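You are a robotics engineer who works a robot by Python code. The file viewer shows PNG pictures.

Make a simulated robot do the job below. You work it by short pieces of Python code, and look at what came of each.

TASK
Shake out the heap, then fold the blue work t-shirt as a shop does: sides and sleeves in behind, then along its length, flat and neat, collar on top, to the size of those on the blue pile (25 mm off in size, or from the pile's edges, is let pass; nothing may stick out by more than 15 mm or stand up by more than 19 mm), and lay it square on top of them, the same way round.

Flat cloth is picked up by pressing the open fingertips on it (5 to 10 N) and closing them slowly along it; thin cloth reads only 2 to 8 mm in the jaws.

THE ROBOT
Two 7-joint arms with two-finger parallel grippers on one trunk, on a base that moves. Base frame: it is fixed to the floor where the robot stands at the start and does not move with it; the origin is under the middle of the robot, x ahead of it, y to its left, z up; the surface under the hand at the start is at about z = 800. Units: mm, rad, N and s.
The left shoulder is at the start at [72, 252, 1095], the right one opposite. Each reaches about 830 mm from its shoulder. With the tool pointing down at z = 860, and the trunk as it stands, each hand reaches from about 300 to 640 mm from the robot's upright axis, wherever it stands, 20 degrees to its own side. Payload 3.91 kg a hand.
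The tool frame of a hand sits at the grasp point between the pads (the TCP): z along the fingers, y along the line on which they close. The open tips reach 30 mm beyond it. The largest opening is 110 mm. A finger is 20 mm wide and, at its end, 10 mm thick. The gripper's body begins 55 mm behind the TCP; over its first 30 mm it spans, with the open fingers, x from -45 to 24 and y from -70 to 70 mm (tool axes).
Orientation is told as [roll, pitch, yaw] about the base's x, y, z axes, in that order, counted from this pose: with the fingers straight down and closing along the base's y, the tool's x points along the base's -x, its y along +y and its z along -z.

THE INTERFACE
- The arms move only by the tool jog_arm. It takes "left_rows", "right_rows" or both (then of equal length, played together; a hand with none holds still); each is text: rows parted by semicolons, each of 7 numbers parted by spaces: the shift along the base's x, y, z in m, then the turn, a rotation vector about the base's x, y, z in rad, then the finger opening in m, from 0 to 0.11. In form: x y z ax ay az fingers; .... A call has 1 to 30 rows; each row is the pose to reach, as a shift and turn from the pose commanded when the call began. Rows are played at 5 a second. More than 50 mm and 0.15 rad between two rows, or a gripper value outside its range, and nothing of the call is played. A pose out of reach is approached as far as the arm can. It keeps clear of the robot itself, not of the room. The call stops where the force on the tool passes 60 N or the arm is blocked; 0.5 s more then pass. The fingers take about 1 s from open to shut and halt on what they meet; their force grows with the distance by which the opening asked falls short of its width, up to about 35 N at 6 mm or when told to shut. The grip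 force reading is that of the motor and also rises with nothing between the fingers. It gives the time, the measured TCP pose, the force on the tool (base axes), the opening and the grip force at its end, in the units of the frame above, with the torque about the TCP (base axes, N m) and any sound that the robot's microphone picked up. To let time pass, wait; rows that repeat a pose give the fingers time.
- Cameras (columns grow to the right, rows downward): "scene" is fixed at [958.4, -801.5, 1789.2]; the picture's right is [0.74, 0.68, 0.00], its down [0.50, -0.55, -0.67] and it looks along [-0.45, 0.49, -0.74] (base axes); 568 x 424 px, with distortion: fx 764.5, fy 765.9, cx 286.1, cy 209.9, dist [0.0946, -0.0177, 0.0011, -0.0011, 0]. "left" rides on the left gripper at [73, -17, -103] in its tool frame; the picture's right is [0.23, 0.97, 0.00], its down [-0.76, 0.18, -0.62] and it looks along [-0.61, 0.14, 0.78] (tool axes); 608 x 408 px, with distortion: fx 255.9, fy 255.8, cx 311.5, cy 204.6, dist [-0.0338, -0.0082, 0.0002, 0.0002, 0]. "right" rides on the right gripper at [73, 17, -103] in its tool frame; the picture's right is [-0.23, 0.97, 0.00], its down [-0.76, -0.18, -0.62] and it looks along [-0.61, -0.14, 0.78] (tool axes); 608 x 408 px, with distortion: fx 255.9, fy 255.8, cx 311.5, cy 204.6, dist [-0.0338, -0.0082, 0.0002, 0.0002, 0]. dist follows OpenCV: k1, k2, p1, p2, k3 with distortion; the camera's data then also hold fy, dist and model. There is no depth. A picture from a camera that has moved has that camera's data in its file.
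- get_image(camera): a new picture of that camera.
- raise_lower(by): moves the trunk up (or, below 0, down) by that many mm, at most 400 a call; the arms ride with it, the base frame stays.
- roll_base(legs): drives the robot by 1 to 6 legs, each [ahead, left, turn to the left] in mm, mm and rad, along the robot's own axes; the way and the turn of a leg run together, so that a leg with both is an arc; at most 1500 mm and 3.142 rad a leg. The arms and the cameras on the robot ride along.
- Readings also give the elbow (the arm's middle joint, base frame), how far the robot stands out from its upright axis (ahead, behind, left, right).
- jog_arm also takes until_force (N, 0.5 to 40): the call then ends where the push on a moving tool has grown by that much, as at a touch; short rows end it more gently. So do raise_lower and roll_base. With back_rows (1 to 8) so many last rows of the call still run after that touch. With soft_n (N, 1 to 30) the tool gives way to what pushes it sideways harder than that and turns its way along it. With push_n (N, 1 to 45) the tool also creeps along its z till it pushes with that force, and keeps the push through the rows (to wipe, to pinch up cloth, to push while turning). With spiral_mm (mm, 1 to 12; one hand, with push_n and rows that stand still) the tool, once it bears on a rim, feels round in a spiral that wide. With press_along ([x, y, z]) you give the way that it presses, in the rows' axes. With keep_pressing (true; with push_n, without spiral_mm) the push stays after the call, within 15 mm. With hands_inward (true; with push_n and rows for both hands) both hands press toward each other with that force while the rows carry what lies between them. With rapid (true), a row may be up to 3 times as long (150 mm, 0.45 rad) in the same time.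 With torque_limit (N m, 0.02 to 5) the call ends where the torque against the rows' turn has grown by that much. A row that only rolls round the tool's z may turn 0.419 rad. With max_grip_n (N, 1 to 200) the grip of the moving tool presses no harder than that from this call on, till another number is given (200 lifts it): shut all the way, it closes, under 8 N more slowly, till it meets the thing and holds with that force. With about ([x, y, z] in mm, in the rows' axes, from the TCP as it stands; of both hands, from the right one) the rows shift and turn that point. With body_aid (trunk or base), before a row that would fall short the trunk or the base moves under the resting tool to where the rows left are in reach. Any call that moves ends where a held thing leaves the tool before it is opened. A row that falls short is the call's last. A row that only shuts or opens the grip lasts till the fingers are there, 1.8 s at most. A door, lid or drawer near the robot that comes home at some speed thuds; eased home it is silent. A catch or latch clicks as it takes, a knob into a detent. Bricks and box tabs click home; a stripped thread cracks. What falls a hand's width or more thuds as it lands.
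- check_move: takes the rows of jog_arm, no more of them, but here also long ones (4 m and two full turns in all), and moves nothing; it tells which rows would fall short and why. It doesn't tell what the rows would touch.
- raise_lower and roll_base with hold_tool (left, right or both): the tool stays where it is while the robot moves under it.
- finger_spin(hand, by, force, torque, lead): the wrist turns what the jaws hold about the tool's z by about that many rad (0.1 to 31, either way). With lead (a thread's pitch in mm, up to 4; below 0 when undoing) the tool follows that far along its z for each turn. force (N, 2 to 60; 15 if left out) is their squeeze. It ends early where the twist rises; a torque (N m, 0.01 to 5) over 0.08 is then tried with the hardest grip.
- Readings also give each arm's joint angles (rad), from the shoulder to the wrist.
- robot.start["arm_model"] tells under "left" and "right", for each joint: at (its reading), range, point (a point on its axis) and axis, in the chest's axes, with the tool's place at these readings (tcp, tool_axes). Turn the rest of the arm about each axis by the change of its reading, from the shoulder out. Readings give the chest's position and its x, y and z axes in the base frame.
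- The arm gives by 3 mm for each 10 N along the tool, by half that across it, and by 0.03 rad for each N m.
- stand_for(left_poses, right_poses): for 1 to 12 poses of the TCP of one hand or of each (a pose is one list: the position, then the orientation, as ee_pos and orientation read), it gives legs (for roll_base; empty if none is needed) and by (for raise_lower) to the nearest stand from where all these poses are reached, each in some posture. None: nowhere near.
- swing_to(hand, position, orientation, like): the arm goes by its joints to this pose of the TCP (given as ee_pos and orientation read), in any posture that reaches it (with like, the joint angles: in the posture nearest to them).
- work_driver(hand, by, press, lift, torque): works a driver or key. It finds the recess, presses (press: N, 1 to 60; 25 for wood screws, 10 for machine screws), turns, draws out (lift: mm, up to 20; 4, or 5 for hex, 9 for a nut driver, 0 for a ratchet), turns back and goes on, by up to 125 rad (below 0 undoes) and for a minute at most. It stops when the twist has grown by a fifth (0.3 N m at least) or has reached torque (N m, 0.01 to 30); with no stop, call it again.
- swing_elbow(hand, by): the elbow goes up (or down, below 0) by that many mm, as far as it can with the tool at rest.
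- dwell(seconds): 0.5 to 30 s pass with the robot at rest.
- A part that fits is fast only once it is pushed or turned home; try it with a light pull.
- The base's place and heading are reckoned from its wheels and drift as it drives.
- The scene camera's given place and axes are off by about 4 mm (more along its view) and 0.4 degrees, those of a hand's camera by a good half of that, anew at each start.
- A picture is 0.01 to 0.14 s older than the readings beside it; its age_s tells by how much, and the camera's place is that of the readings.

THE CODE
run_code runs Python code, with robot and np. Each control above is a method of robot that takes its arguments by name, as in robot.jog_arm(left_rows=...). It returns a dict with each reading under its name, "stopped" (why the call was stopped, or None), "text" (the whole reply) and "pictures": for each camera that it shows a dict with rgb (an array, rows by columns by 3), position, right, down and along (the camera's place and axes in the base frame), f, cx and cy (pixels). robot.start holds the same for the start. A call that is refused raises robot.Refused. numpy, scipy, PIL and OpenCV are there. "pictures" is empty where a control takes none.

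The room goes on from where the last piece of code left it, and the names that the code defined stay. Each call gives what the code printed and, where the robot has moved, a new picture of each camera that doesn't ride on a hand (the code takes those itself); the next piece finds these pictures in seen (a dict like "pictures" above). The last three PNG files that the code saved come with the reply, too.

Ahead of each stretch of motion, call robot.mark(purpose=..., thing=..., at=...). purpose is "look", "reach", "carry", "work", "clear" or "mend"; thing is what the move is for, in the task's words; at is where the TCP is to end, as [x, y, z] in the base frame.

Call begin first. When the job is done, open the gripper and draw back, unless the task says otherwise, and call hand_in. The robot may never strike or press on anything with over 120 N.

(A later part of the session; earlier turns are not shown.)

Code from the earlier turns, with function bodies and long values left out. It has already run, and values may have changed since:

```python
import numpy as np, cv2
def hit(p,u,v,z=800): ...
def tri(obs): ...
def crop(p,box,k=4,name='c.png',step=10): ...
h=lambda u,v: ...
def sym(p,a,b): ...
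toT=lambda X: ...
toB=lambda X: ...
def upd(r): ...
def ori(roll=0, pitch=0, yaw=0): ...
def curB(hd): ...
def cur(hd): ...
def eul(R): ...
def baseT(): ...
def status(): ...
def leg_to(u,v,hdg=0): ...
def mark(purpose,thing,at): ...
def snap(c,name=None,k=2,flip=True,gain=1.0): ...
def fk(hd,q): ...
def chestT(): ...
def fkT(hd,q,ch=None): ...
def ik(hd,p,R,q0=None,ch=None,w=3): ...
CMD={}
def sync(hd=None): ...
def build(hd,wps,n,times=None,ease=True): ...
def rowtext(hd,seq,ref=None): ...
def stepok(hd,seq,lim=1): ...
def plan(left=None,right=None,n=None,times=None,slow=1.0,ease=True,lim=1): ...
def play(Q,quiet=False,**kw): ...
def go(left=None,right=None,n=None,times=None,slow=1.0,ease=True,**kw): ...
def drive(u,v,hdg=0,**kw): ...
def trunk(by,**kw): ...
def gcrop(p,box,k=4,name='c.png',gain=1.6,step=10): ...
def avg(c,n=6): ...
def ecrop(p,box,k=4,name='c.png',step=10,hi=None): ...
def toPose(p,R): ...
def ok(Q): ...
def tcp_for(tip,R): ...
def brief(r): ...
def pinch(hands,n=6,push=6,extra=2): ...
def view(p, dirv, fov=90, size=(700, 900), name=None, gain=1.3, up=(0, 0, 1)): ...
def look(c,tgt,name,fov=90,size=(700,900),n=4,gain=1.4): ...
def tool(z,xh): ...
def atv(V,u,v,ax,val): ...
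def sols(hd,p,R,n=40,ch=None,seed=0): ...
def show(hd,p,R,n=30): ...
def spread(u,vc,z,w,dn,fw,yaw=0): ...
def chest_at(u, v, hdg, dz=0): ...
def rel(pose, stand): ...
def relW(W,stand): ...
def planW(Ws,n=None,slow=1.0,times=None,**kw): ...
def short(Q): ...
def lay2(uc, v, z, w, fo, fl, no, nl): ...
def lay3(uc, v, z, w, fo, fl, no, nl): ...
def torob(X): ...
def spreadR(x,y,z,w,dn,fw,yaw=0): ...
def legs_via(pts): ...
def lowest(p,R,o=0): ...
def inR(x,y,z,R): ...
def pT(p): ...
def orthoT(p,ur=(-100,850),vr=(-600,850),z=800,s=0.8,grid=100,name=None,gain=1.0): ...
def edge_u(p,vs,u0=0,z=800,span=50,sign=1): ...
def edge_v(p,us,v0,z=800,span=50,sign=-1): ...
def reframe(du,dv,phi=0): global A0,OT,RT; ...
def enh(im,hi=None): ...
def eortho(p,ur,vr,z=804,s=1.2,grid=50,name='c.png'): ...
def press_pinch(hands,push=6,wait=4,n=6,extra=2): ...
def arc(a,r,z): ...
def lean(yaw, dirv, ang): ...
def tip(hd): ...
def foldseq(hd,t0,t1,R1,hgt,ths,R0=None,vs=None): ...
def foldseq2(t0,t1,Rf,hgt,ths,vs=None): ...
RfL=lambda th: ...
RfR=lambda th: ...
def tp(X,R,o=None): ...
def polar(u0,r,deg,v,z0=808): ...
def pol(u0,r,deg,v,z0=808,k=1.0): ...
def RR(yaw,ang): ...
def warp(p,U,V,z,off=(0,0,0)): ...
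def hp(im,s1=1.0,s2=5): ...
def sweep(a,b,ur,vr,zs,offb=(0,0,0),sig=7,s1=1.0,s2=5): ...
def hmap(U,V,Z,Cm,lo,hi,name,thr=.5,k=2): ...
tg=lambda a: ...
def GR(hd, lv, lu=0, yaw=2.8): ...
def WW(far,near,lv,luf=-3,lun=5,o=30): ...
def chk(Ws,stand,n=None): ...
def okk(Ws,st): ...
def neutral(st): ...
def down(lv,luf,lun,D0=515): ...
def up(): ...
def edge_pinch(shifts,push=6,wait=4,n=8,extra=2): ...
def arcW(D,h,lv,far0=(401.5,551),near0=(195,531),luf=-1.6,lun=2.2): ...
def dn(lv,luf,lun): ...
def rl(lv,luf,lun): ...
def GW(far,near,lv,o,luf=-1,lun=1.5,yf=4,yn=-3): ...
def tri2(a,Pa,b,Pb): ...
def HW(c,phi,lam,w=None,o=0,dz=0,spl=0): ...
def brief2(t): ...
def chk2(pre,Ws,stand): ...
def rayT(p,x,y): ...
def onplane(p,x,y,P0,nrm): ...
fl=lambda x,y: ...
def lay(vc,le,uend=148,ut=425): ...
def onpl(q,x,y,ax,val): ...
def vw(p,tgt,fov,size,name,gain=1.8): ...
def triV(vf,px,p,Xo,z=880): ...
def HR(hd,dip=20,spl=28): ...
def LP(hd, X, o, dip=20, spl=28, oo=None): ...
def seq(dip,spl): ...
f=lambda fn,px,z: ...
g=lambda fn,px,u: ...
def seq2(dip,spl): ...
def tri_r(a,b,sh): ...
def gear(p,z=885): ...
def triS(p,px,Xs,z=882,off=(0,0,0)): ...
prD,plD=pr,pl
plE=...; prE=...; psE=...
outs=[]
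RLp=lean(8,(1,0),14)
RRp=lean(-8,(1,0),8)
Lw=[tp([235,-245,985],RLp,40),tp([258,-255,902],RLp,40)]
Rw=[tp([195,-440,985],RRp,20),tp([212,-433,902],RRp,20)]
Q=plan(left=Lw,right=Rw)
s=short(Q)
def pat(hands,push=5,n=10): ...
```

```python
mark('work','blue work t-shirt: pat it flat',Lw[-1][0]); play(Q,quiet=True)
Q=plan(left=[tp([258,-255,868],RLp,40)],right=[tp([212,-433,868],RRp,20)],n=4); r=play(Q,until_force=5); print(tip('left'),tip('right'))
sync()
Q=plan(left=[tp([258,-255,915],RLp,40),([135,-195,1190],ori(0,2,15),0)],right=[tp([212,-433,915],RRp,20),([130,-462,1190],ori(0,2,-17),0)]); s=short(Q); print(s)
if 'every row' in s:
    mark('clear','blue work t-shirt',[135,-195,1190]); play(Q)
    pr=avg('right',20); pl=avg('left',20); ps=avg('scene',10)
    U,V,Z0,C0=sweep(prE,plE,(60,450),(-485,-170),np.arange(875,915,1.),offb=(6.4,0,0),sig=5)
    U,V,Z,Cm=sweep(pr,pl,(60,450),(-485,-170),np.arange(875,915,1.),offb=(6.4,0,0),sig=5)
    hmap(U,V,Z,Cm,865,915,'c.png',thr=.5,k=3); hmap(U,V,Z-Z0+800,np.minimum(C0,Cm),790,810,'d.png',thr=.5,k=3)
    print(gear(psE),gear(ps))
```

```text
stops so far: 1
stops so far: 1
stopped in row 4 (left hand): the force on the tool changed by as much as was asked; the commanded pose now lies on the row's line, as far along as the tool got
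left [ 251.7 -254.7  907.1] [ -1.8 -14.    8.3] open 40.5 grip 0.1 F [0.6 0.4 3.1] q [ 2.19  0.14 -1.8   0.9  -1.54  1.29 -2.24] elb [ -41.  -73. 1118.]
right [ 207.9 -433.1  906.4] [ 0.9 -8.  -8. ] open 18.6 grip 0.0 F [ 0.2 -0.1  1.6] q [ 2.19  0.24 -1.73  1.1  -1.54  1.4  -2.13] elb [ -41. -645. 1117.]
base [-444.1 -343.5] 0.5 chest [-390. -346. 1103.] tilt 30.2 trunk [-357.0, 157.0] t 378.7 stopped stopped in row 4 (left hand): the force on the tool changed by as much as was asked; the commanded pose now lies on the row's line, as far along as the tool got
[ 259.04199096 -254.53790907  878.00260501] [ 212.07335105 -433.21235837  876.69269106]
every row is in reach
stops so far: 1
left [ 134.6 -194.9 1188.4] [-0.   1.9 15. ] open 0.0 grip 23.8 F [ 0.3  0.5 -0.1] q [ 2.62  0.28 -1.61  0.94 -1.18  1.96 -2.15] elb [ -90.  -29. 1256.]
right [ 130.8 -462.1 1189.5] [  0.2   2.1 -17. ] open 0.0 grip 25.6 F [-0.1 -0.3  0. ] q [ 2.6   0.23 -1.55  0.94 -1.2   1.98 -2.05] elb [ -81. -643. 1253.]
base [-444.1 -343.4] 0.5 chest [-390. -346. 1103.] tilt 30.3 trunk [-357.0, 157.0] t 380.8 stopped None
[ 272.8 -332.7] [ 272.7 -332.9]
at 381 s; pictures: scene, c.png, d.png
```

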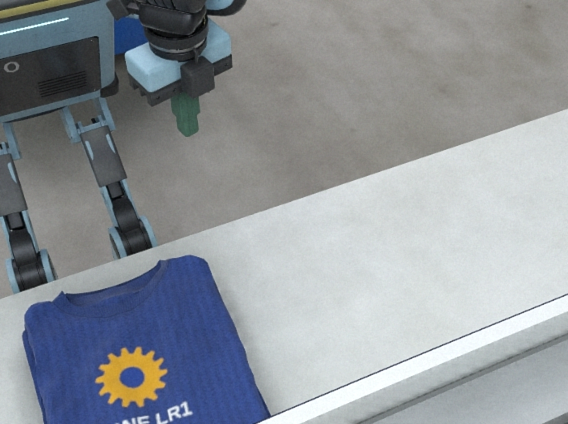

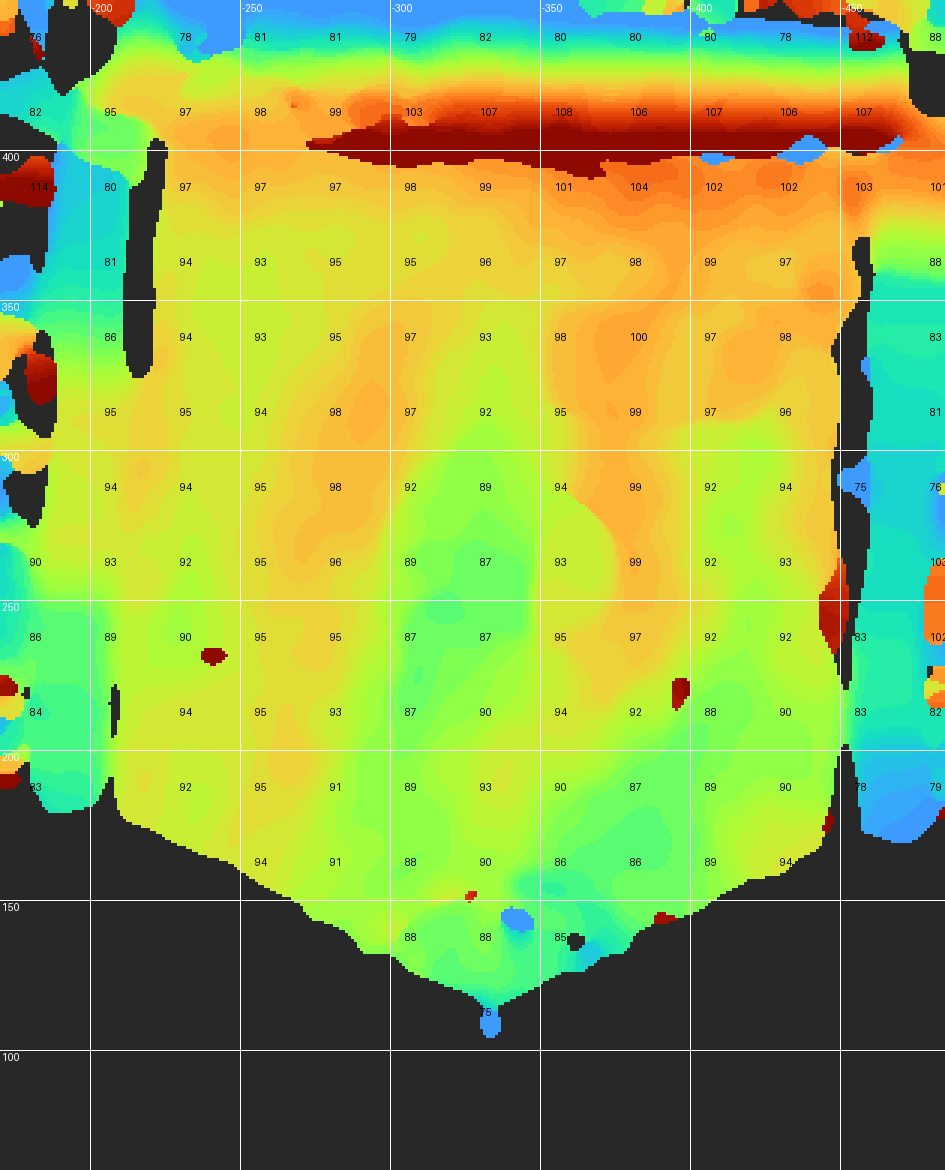

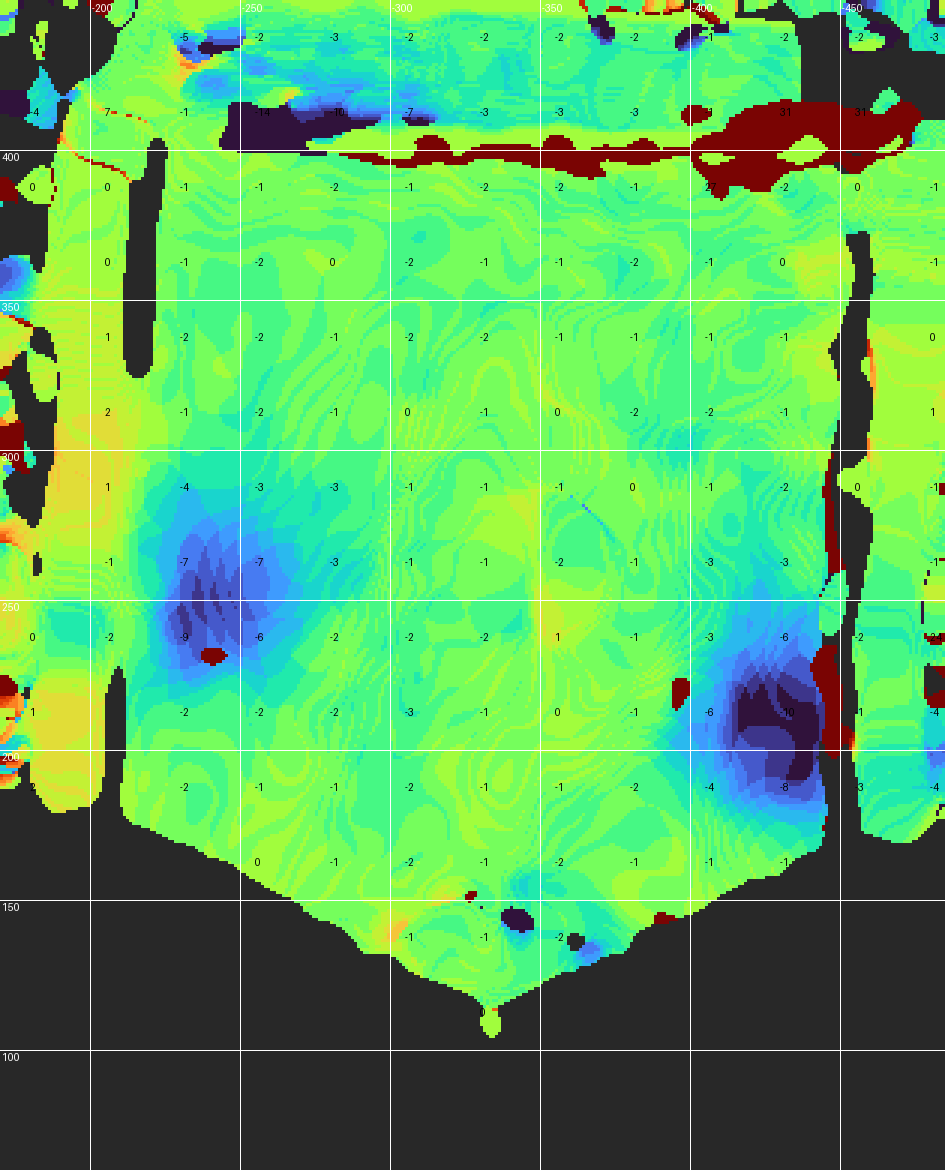

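```python
prF,plF=pr,pl
spots=[((416,-256,872),(408,-436,872)),
       ((413,-346,872),(238,-392,875)),
       ((318,-276,875),(352,-438,874)),
       ((196,-246,875),(374,-385,873)),
       ((128,-216,872),(300,-385,875)),
       (None,(120,-428,872))]
def patrows(spots,hop=914):
    Ls,Rs=[],[]; lastL=None
    for a,b in spots:
        for hd,s_,outl in(('left',a,Ls),('right',b,Rs)):
            sg=1 if hd=='left' else -1
            if s_ is None:
                p=outl[-1]; outl+=[(p[0]+[0,0,25],p[1],p[2])]*1; outl+=[outl[-1]]*2; continue
            R=lean(-2.3+sg*3,(1,0),6 if s_[0]>300 else 2); o=35 if s_[0]>150 else 14
            outl+=[tp([s_[0],s_[1],hop],R,o),tp(s_,R,o),tp([s_[0],s_[1],hop],R,o)]
    return Ls,Rs
Ls,Rs=patrows(spots)
for st in[(-250,-335,0),(-220,-335,0)]:
    print(st,brief2(short({'left':[rel(x,st)+(x[2],) for x in Ls],'right':[rel(x,st)+(x[2],) for x in Rs]})))
```

```text
(-250, -335, 0) ok
(-220, -335, 0) ok
at 381 s; pictures: scene
```

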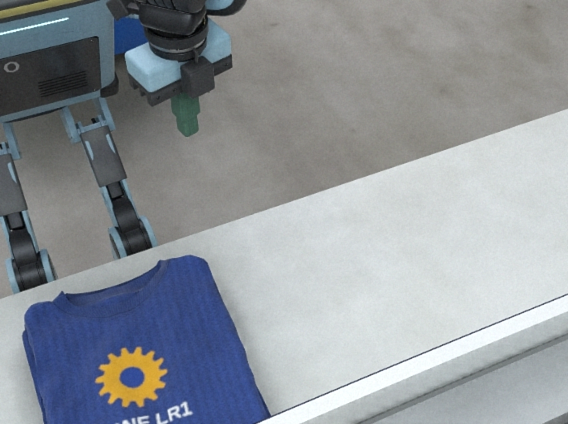

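```python
mark('reach','blue work t-shirt: far fold',[325,-195,1190])
r=upd(robot.roll_base(legs=[[190,0,0]])); print(brief(r)); sync(); status()
pr=avg('right',16); pl=avg('left',16); prG,plG=pr,pl
eortho(pr,(220,470),(-520,-140),z=888,s=2.6,grid=25,name='c.png'); eortho(pl,(220,470),(-520,-140),z=888,s=2.6,grid=25,name='d.png')
best=[]
for du in(4,5,6,7,8):
    U,V,Z,Cm=sweep(pr,pl,(350,410),(-400,-270),np.arange(875,915,1.5),offb=(du,0,0),sig=6); best.append((Cm.mean().round(3),du,np.median(Z)))
print(best); du=max(best)[1]
U,V,Z,Cm=sweep(pr,pl,(290,450),(-485,-170),np.arange(875,915,1.),offb=(du,0,0),sig=4,s2=3.5); hmap(U,V,Z,Cm,865,915,'e.png',thr=.5,k=3)
```

```text
stops so far: 1
left [ 329.8 -194.7 1188.1] [ 0.1  2.  14.9] open 0.0 grip 23.9 F [ 0.5  0.3 -0.2] q [ 2.62  0.27 -1.61  0.94 -1.18  1.96 -2.15] elb [ 104.  -30. 1256.]
right [ 325.3 -461.  1188.3] [  0.1   2.1 -16.9] open 0.0 grip 25.8 F [-0.3 -0.3  0.1] q [ 2.6   0.23 -1.55  0.94 -1.2   1.98 -2.04] elb [ 114. -642. 1252.]
base [-253.9 -346.1] 0.16 chest [-195. -345. 1103.] tilt 30.3 trunk [-357.0, 157.0] t 382.7 stopped None
[(np.float32(0.73), 4, np.float64(897.5)), (np.float32(0.864), 5, np.float64(897.5)), (np.float32(0.922), 6, np.float64(897.5)), (np.float32(0.861), 7, np.float64(897.5)), (np.float32(0.733), 8, np.float64(897.5))]
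at 383 s; pictures: scene, c.png, d.png, e.png
```

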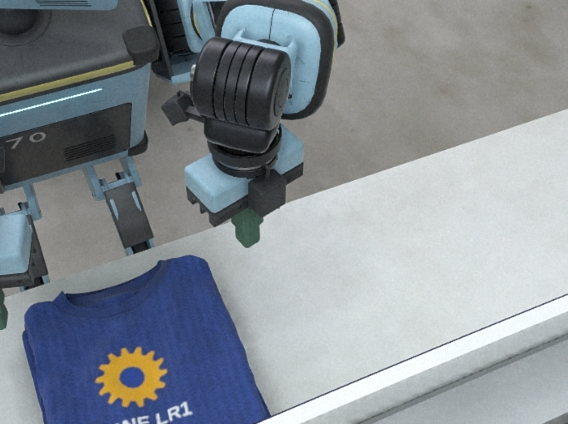

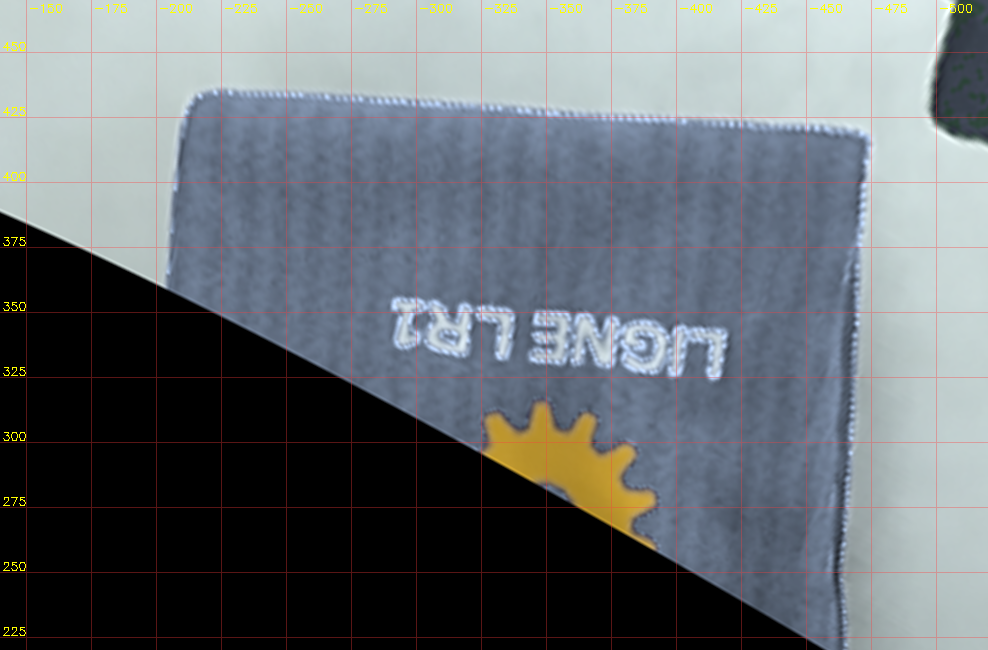

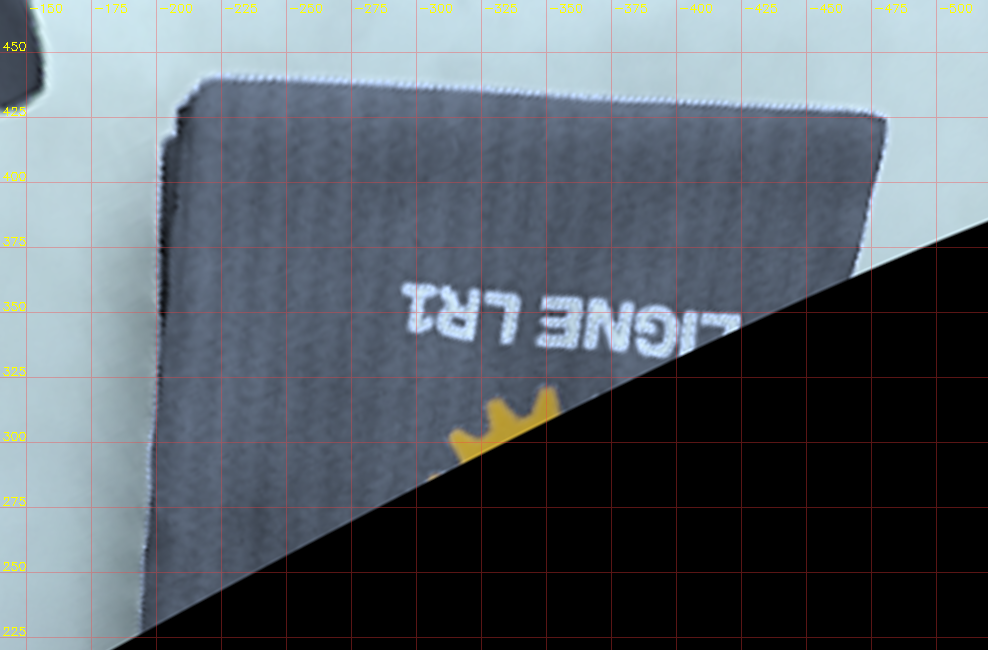

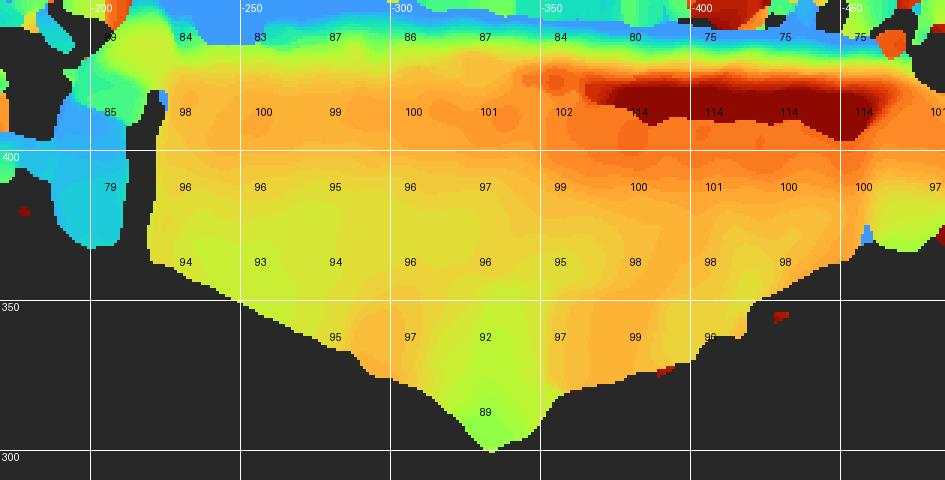

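```python
print(spots)
status()
```

```text
[((416, -256, 872), (408, -436, 872)), ((413, -346, 872), (238, -392, 875)), ((318, -276, 875), (352, -438, 874)), ((196, -246, 875), (374, -385, 873)), ((128, -216, 872), (300, -385, 875)), (None, (120, -428, 872))]
left [ 329.8 -194.7 1188.1] [ 0.1  2.  14.9] open 0.0 grip 23.9 F [ 0.5  0.3 -0.2] q [ 2.62  0.27 -1.61  0.94 -1.18  1.96 -2.15] elb [ 104.  -30. 1256.]
right [ 325.3 -461.  1188.3] [  0.1   2.1 -16.9] open 0.0 grip 25.8 F [-0.3 -0.3  0.1] q [ 2.6   0.23 -1.55  0.94 -1.2   1.98 -2.04] elb [ 114. -642. 1252.]
base [-253.9 -346.1] 0.16 chest [-195. -345. 1103.] tilt 30.3 trunk [-357.0, 157.0] t 382.7 stopped None
at 383 s; pictures: none, as the robot has not moved
```

```python
pl=avg('left',4); pr=avg('right',4)
from PIL import Image
Image.fromarray(np.hstack([enh(pl['rgb']),enh(pr['rgb'])]).astype(np.uint8)).save('a.png')
spots=[((413,-256,872),(405,-436,872)),((410,-346,872),(238,-392,875)),((318,-276,875),(352,-438,874)),((196,-246,875),(374,-385,873)),((128,-216,872),(300,-385,875)),(None,(120,-428,872))]
Ls,Rs=patrows(spots)
for a,b in zip(Ls,Rs): print(a[0].round(),b[0].round(), np.linalg.norm(a[0]-b[0]).round())
eortho(pl,(40,480),(-520,-140),z=890,s=2,name='b.png')
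eortho(pr,(40,480),(-520,-140),z=890,s=2,name='c.png')
```

```text
[ 410. -256.  944.] [ 402. -436.  944.] 180.0
[ 410. -256.  902.] [ 402. -436.  902.] 180.0
[ 410. -256.  944.] [ 402. -436.  944.] 180.0
[ 407. -346.  944.] [ 237. -392.  944.] 176.0
[ 407. -346.  902.] [ 237. -392.  905.] 176.0
[ 407. -346.  944.] [ 237. -392.  944.] 176.0
[ 315. -276.  944.] [ 349. -438.  944.] 166.0
[ 315. -276.  905.] [ 349. -438.  904.] 166.0
[ 315. -276.  944.] [ 349. -438.  944.] 166.0
[ 195. -246.  944.] [ 371. -385.  944.] 224.0
[ 195. -246.  905.] [ 371. -385.  903.] 224.0
[ 195. -246.  944.] [ 371. -385.  944.] 224.0
[ 127. -216.  944.] [ 299. -385.  944.] 241.0
[ 127. -216.  902.] [ 299. -385.  905.] 241.0
[ 127. -216.  944.] [ 299. -385.  944.] 241.0
[ 127. -216.  969.] [ 119. -428.  944.] 214.0
[ 127. -216.  969.] [ 119. -428.  902.] 222.0
[ 127. -216.  969.] [ 119. -428.  944.] 214.0
at 383 s; pictures: a.png, b.png, c.png
```

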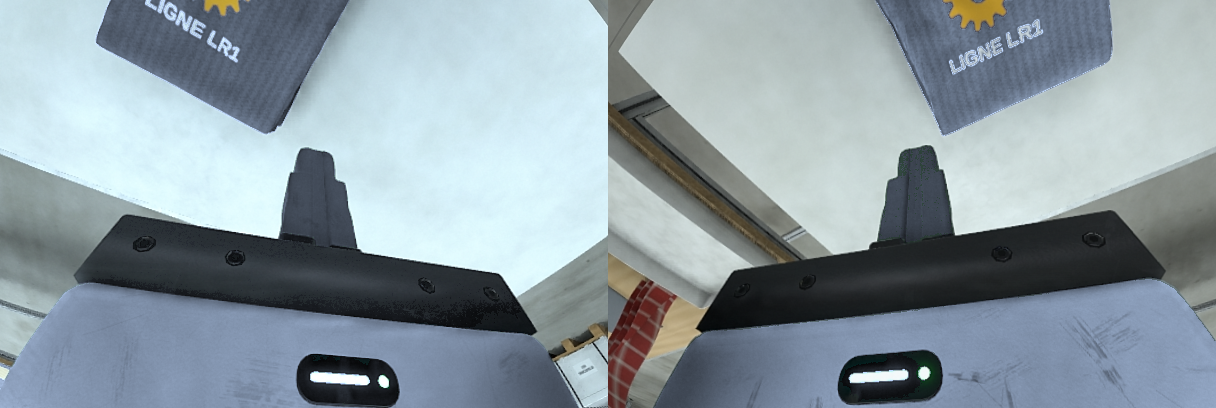

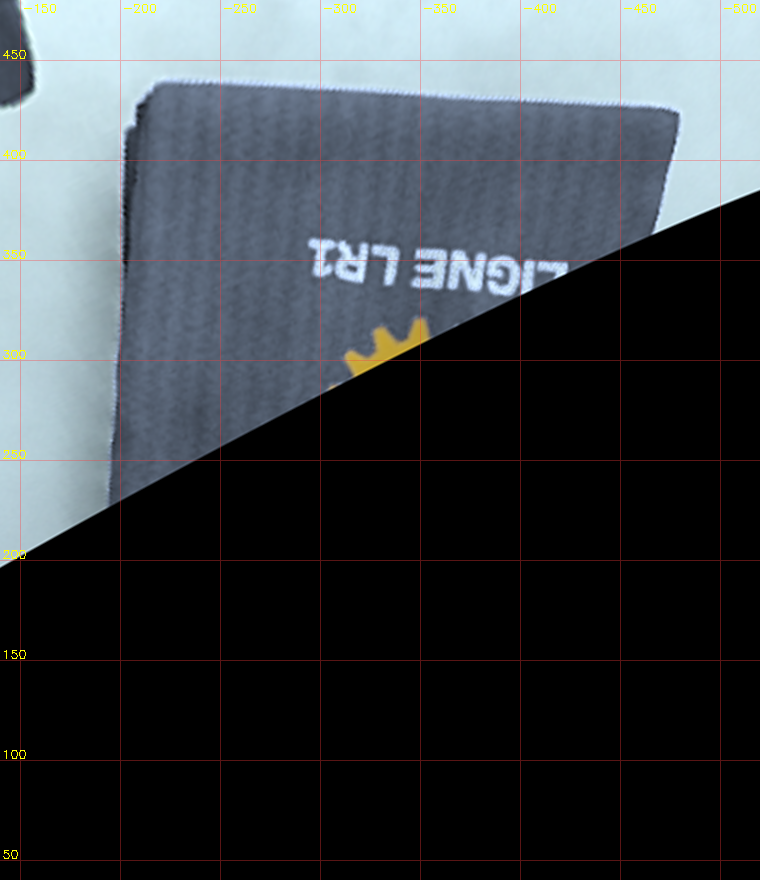

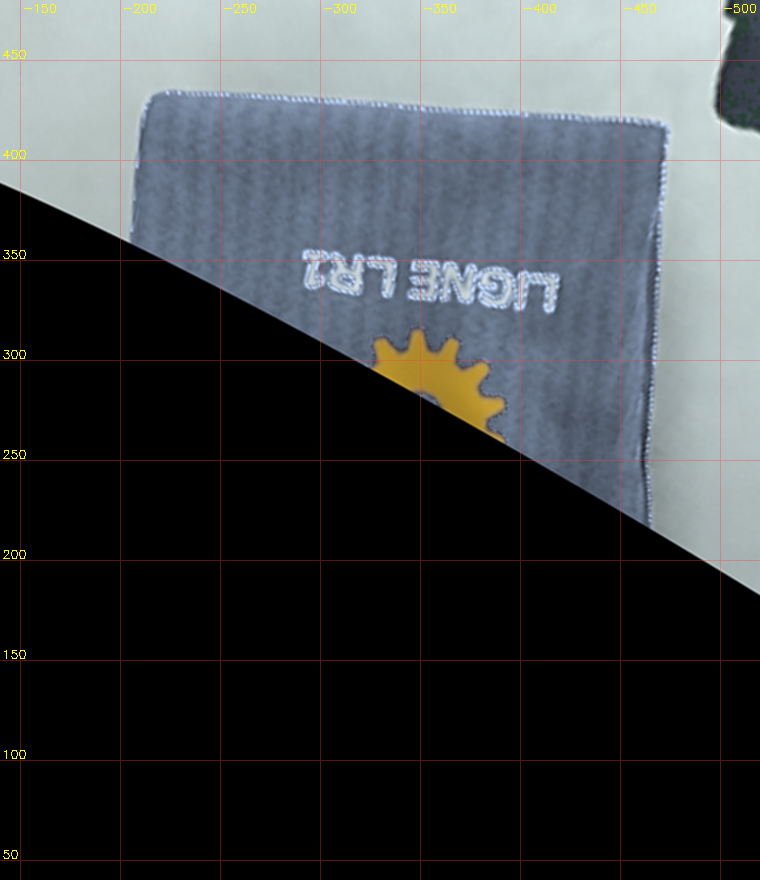

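```python
def pattimes(Ls,Rs,first):
    t=[first]
    for i in range(1,len(Ls)):
        if i%3==0:
            d=max(np.linalg.norm(Ls[i][0]-Ls[i-1][0]),np.linalg.norm(Rs[i][0]-Rs[i-1][0])); t.append(t[-1]+max(2,np.ceil(d/33)))
        elif i%3==1: t.append(t[-1]+3)
        else: t.append(t[-1]+2)
    return t
L1,R1=Ls[:6],Rs[:6]
t=pattimes(L1,R1,9); print(t)
Q=plan(left=L1,right=R1,times=t,n=int(t[-1]),ease=False); print(len(Q['left'])); s=short(Q); print(s)
for a,b in zip(Q['left'],Q['right']): print((a[0]+30*a[1][:,2]).round(),(b[0]+30*b[1][:,2]).round(),round(a[2]))
if 'every row' in s:
    mark('work','blue work t-shirt',L1[-1][0]); r=play(Q)
```

```text
[9, 12, 14, np.float64(20.0), np.float64(23.0), np.float64(25.0)]
25
every row is in reach
[ 344. -206. 1122.] [ 339. -456. 1122.] 4
[ 359. -217. 1089.] [ 353. -452. 1089.] 8
[ 372. -227. 1057.] [ 365. -448. 1057.] 12
[ 383. -235. 1028.] [ 376. -444. 1028.] 16
[ 393. -242. 1001.] [ 386. -442. 1001.] 19
[ 401. -248.  976.] [ 394. -439.  976.] 23
[ 407. -252.  953.] [ 400. -437.  953.] 27
[ 411. -255.  933.] [ 403. -436.  933.] 31
[ 413. -256.  914.] [ 405. -436.  914.] 35
[ 413. -256.  895.] [ 405. -436.  895.] 35
[ 413. -256.  879.] [ 405. -436.  879.] 35
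[ 413. -256.  872.] [ 405. -436.  872.] 35
[ 413. -256.  893.] [ 405. -436.  893.] 35
[ 413. -256.  914.] [ 405. -436.  914.] 35
[ 413. -263.  914.] [ 392. -433.  914.] 35
[ 412. -279.  914.] [ 362. -425.  914.] 35
[ 412. -301.  914.] [ 322. -414.  914.] 35
[ 411. -323.  914.] [ 281. -403.  914.] 35
[ 410. -339.  914.] [ 251. -395.  914.] 35
[ 410. -346.  914.] [ 238. -392.  914.] 35
[ 410. -346.  903.] [ 238. -392.  904.] 35
[ 410. -346.  883.] [ 238. -392.  885.] 35
[ 410. -346.  872.] [ 238. -392.  875.] 35
[ 410. -346.  884.] [ 238. -392.  886.] 35
[ 410. -346.  914.] [ 238. -392.  914.] 35
stops so far: 1
left [ 406.2 -345.7  943.5] [-0.1 -5.7  0.8] open 35.4 grip 0.0 F [0.5 0.1 0.2] q [ 2.22 -0.1  -1.71  0.69 -1.45  1.49 -2.35] elb [ 147. -153. 1128.]
right [ 236.1 -391.8  944.4] [ 0.5 -2.2 -5.3] open 35.0 grip 0.0 F [-0.1 -0.  -0.1] q [ 2.27  0.37 -1.66  1.75 -1.45  1.5  -1.67] elb [ 140. -688. 1147.]
base [-253.6 -346. ] 0.16 chest [-196. -345. 1104.] tilt 30.2 trunk [-357.0, 157.0] t 388.2 stopped None
at 388 s; pictures: scene
```

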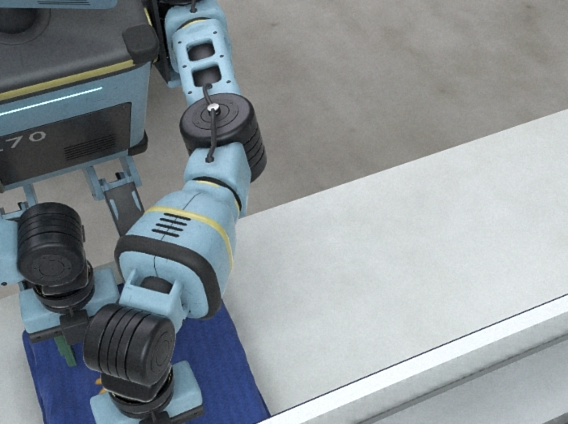

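```python
pl=avg('left',3); pr=avg('right',3)
Image.fromarray(np.hstack([enh(pl['rgb']),enh(pr['rgb'])]).astype(np.uint8)).save('a.png')
print(r['text'][:1500])
eortho(pl,(40,480),(-520,-140),z=888,s=2,name='b.png')
eortho(pr,(40,480),(-520,-140),z=888,s=2,name='c.png')
```

```text
time: 388.2
left_ee_pos: [554.0, -610.6, 943.5]
left_orientation: [-0.002, -0.099, -0.393]
left_ft_force: [0.5, -0.1, 0.2]
left_ft_torque: [0.01, 0.07, -0.01]
left_opening: 35.4
left_grip_force: 0.0
left_joint angles: [2.217, -0.099, -1.714, 0.686, -1.447, 1.494, -2.354]
left_elbow: [391.9, -331.0, 1128.0]
right_ee_pos: [379.6, -585.5, 944.4]
right_orientation: [0.009, -0.038, -0.501]
right_ft_force: [-0.1, 0.0, -0.1]
right_ft_torque: [-0.01, -0.02, -0.02]
right_opening: 35.0
right_grip_force: 0.0
right_joint angles: [2.274, 0.374, -1.665, 1.754, -1.452, 1.501, -1.669]
right_elbow: [174.1, -819.9, 1146.9]
left joints allow a turn about the tool's z of: [0.524, -5.411]
right joints allow a turn about the tool's z of: [5.061, -1.222]
trunk travel left (down, up): [-357.0, 157.0]
robot x, y, heading: [-51.8, -349.3, -0.405]
stands out: [700.0, 300.0, 310.0, 400.0]
chest position: [1.4, -371.7, 1103.5]
chest axes: [[0.7961, -0.3361, -0.5032], [0.3889, 0.9213, 0.0], [0.4636, -0.1957, 0.8642]]
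stops so far: 1
at 388 s; pictures: a.png, b.png, c.png
```

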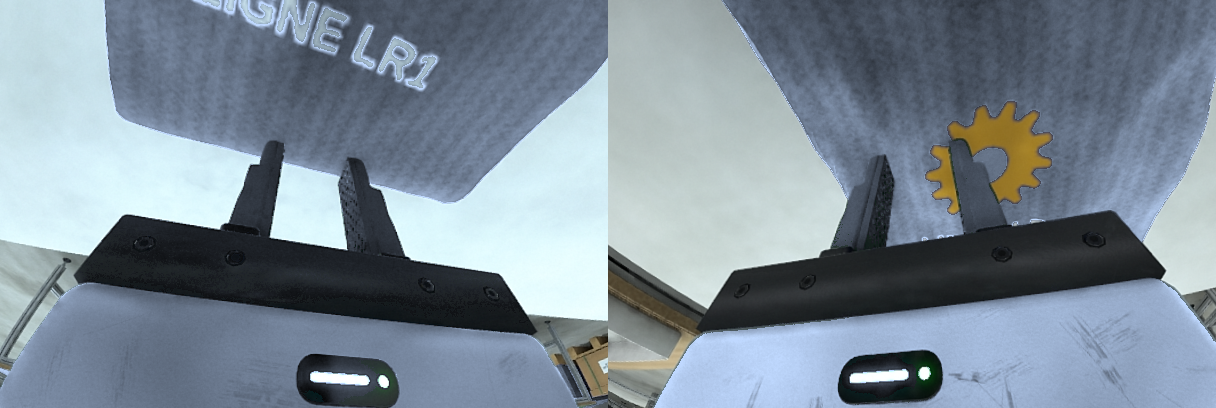

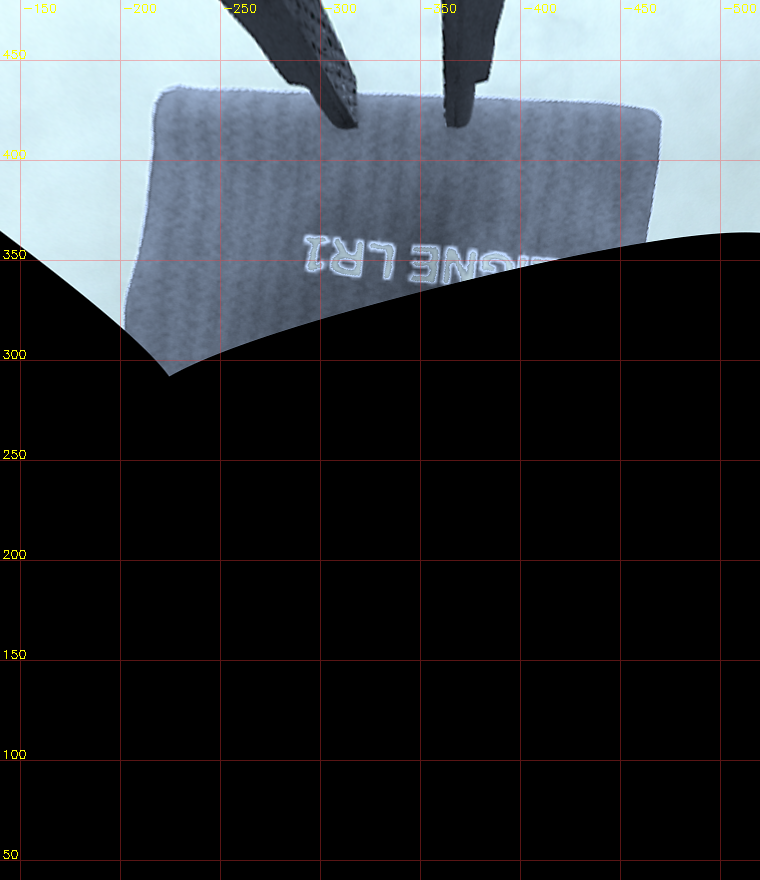

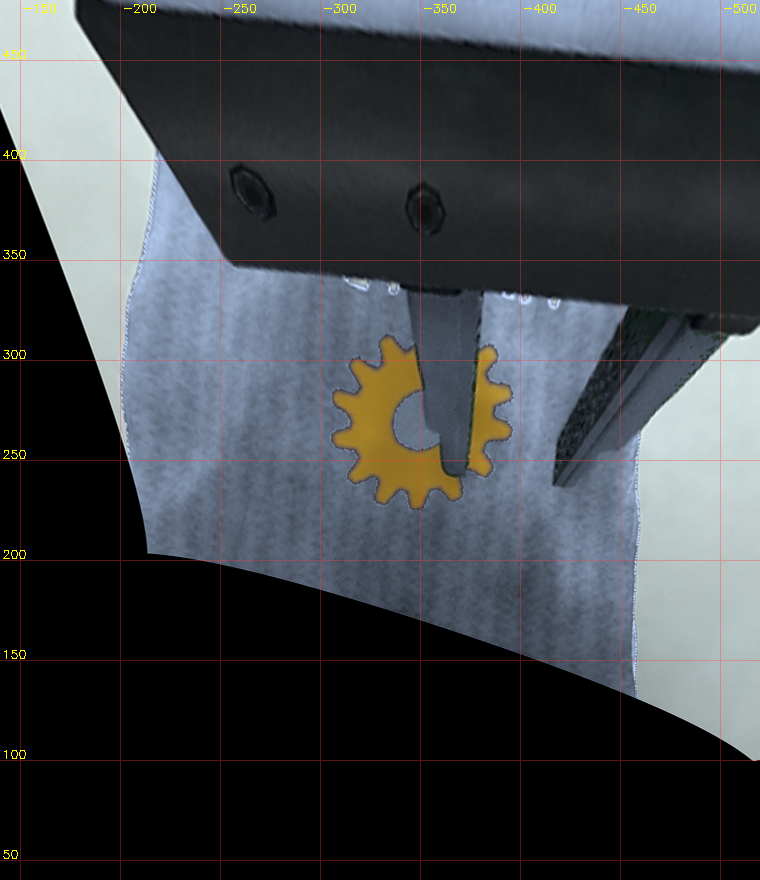

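```python
L2,R2=Ls[6:],Rs[6:]
d=max(np.linalg.norm(L2[0][0]-CMD['left'][0]),np.linalg.norm(R2[0][0]-CMD['right'][0]))
t=pattimes(L2,R2,int(np.ceil(d/33))); print(t)
Q=plan(left=L2,right=R2,times=t,n=int(t[-1]),ease=False); print(len(Q['left'])); s=short(Q); print(s)
for a,b in zip(Q['left'],Q['right']): print((a[0]+30*a[1][:,2]).round(),(b[0]+30*b[1][:,2]).round(),round(a[2]),round(b[2]))
sv={k:CMD[k] for k in CMD}
CMD['left']=L2[-1]; CMD['right']=R2[-1]
Qc=plan(left=[([135,-195,1190],ori(0,2,15),70)],right=[([130,-462,1190],ori(0,2,-17),70)])
CMD.update(sv)
print(len(Qc['left']))
Qa={k:Q[k]+Qc[k] for k in Q}
print(short(Qa))
```

```text
[4, 7, 9, np.float64(13.0), np.float64(16.0), np.float64(18.0), np.float64(21.0), np.float64(24.0), np.float64(26.0), np.float64(32.0), np.float64(35.0), np.float64(37.0)]
37
every row is in reach
[ 375. -320.  914.] [ 281. -409.  914.] 35 35
[ 346. -297.  914.] [ 317. -424.  914.] 35 35
[ 326. -282.  914.] [ 342. -434.  914.] 35 35
[ 318. -276.  914.] [ 352. -438.  914.] 35 35
[ 318. -276.  904.] [ 352. -438.  904.] 35 35
[ 318. -276.  885.] [ 352. -438.  884.] 35 35
[ 318. -276.  875.] [ 352. -438.  874.] 35 35
[ 318. -276.  894.] [ 352. -438.  894.] 35 35
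[ 318. -276.  914.] [ 352. -438.  914.] 35 35
[ 299. -271.  914.] [ 355. -430.  914.] 35 35
[ 257. -261.  914.] [ 363. -412.  914.] 35 35
[ 215. -251.  914.] [ 371. -393.  914.] 35 35
[ 196. -246.  914.] [ 374. -385.  914.] 35 35
[ 196. -246.  904.] [ 374. -385.  903.] 35 35
[ 196. -246.  885.] [ 374. -385.  884.] 35 35
[ 196. -246.  875.] [ 374. -385.  873.] 35 35
[ 196. -246.  894.] [ 374. -385.  893.] 35 35
[ 196. -246.  914.] [ 374. -385.  914.] 35 35
[ 178. -238.  914.] [ 355. -385.  914.] 28 35
[ 146. -224.  914.] [ 319. -385.  914.] 21 35
[ 128. -216.  914.] [ 300. -385.  914.] 14 35
[ 128. -216.  903.] [ 300. -385.  904.] 14 35
[ 128. -216.  883.] [ 300. -385.  885.] 14 35
[ 128. -216.  872.] [ 300. -385.  875.] 14 35
[ 128. -216.  891.] [ 300. -385.  894.] 14 35
[ 128. -216.  914.] [ 300. -385.  914.] 14 35
[ 128. -216.  921.] [ 287. -388.  914.] 14 32
[ 128. -216.  927.] [ 253. -396.  914.] 14 28
[ 128. -216.  932.] [ 210. -406.  914.] 14 25
[ 128. -216.  936.] [ 167. -417.  914.] 14 21
[ 128. -216.  938.] [ 133. -425.  914.] 14 18
[ 128. -216.  939.] [ 120. -428.  914.] 14 14
[ 128. -216.  939.] [ 120. -428.  903.] 14 14
[ 128. -216.  939.] [ 120. -428.  883.] 14 14
[ 128. -216.  939.] [ 120. -428.  872.] 14 14
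[ 128. -216.  939.] [ 120. -428.  884.] 14 14
[ 128. -216.  939.] [ 120. -428.  914.] 14 14
6
every row is in reach
at 388 s; pictures: scene
```

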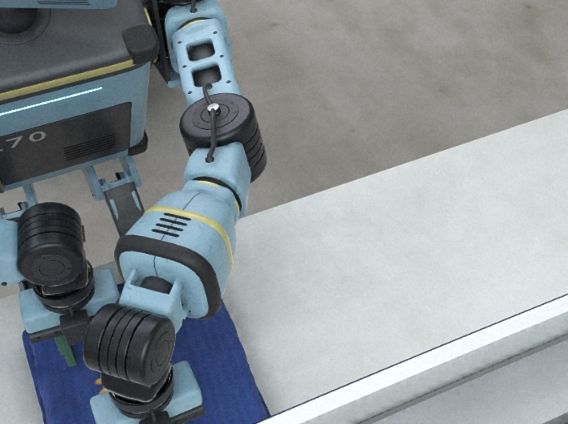

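```python
Ql=[list(x) for x in Q['left']]; Qr=[list(x) for x in Q['right']]
Ql[18][2]=22; Ql[19][2]=14
for i,o in zip(range(26,32),(28,21,14,14,14,14)): Qr[i][2]=o
Q={'left':[tuple(x) for x in Ql],'right':[tuple(x) for x in Qr]}
mark('work','blue work t-shirt',L2[8][0])
r=play({k:v[:26] for k,v in Q.items()},quiet=True)
if not r['stopped']:
    mark('work','blue work t-shirt',R2[-1][0])
    r=play({k:v[26:] for k,v in Q.items()},quiet=True)
if not r['stopped']:
    Qc=plan(left=[([135,-195,1190],ori(0,2,15),70)],right=[([130,-462,1190],ori(0,2,-17),70)],slow=1.2)
    s=short(Qc); print(s)
    if 'every row' in s:
        mark('clear','blue work t-shirt',[135,-195,1190]); r=play(Qc)
pl=avg('left',6); pr=avg('right',6)
Image.fromarray(np.hstack([enh(pl['rgb']),enh(pr['rgb'])]).astype(np.uint8)).save('a.png')
eortho(pl,(30,480),(-520,-140),z=886,s=2,name='b.png')
U,V,Z,Cm=sweep(pr,pl,(50,460),(-490,-170),np.arange(855,920,1.),offb=(6.2,0,0),sig=5); hmap(U,V,Z,Cm,865,915,'c.png',k=2)
```

```text
stops so far: 1
stops so far: 1
every row is in reach
stops so far: 1
left [ 134.4 -194.7 1190.2] [ 0.1  2.1 14.9] open 70.4 grip 0.1 F [ 0.2  0.2 -0.3] q [ 2.78  0.62 -1.5   1.81 -0.87  1.86 -1.57] elb [  41.   79. 1275.]
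right [ 129.9 -462.  1190.1] [  0.   2. -17.] open 69.7 grip 0.0 F [-0.1 -0.  -0.2] q [ 2.7   0.55 -1.4   1.8  -0.89  1.88 -1.42] elb [  68. -744. 1267.]
base [-253.6 -346. ] 0.16 chest [-196. -345. 1103.] tilt 30.2 trunk [-357.0, 157.0] t 398.5 stopped None
at 399 s; pictures: scene, a.png, b.png, c.png
```

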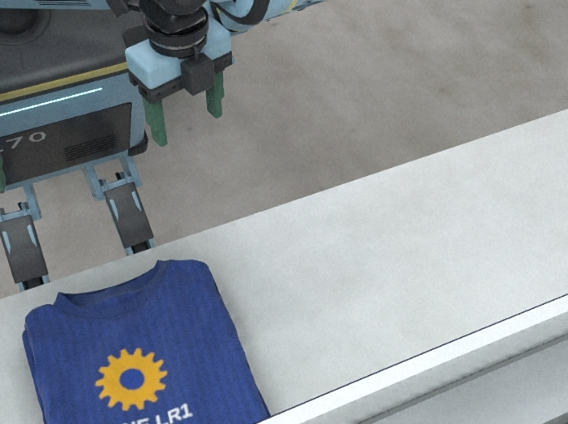

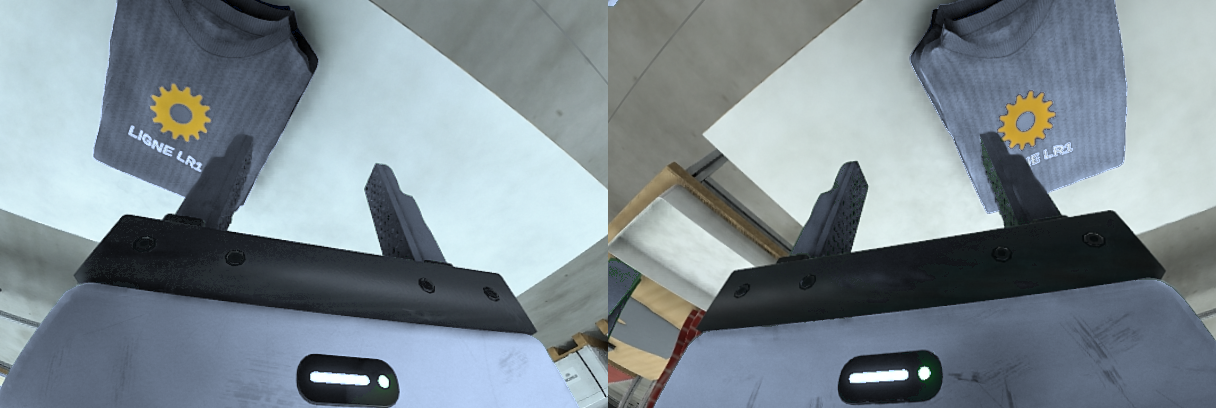

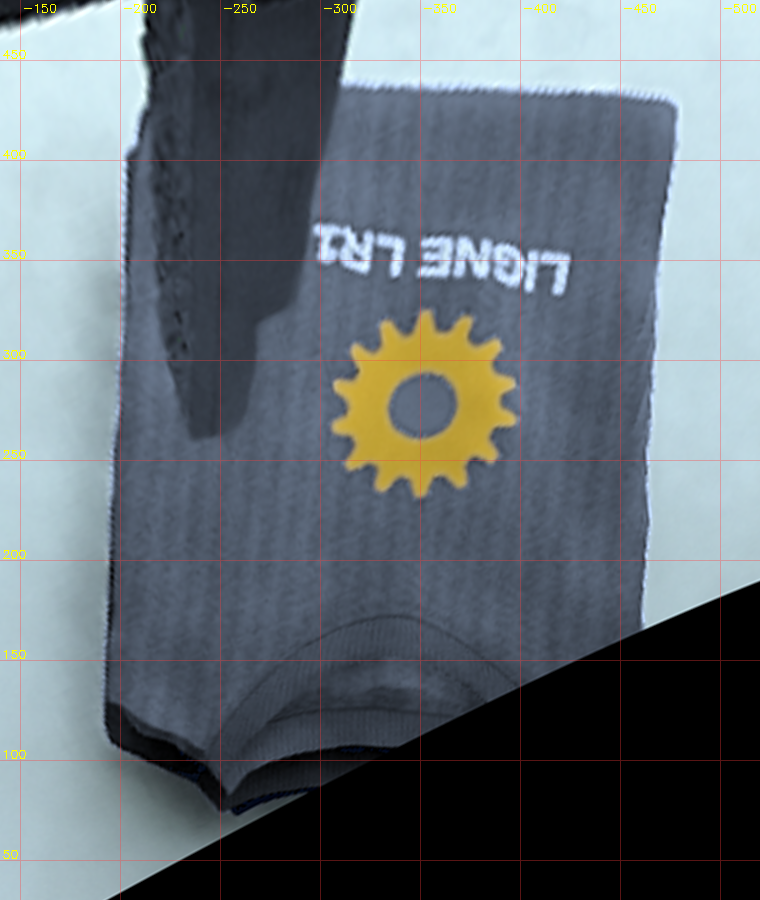

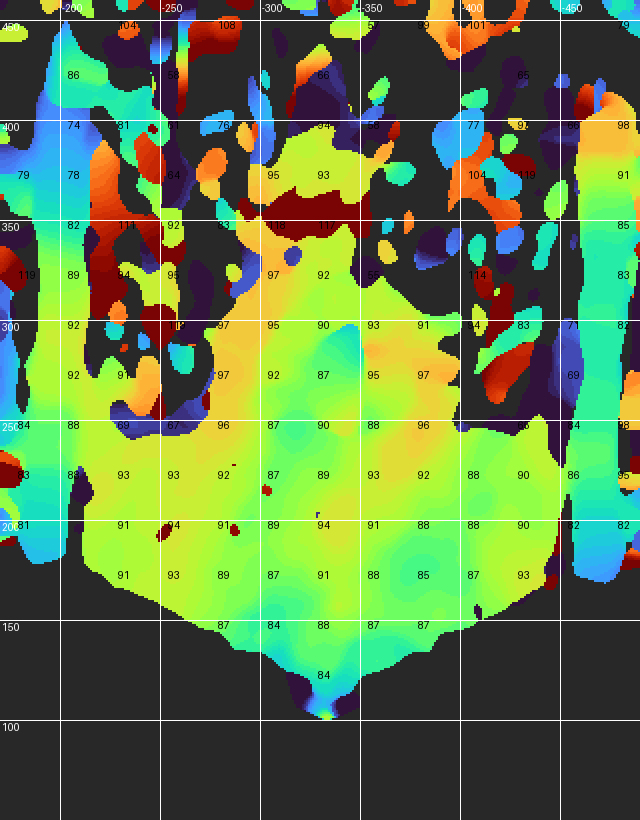

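```python
ps=avg('scene',8); print(gear(ps))
im=np.clip(ps['rgb'][230:424,0:300].astype(float)*1.5,0,255).astype(np.uint8)
Image.fromarray(im).resize((1200,776),Image.LANCZOS).save('a.png')
eortho(pr,(30,480),(-520,-140),z=880,s=2,name='b.png')
A=enh(pl['rgb'])[0:230,70:340]; B=enh(pr['rgb'])[0:230,280:550]
Image.fromarray(np.hstack([A,B]).astype(np.uint8)).resize((1620,690),Image.LANCZOS).save('c.png')
```

```text
[ 275.8 -334.1]
at 399 s; pictures: a.png, b.png, c.png
```

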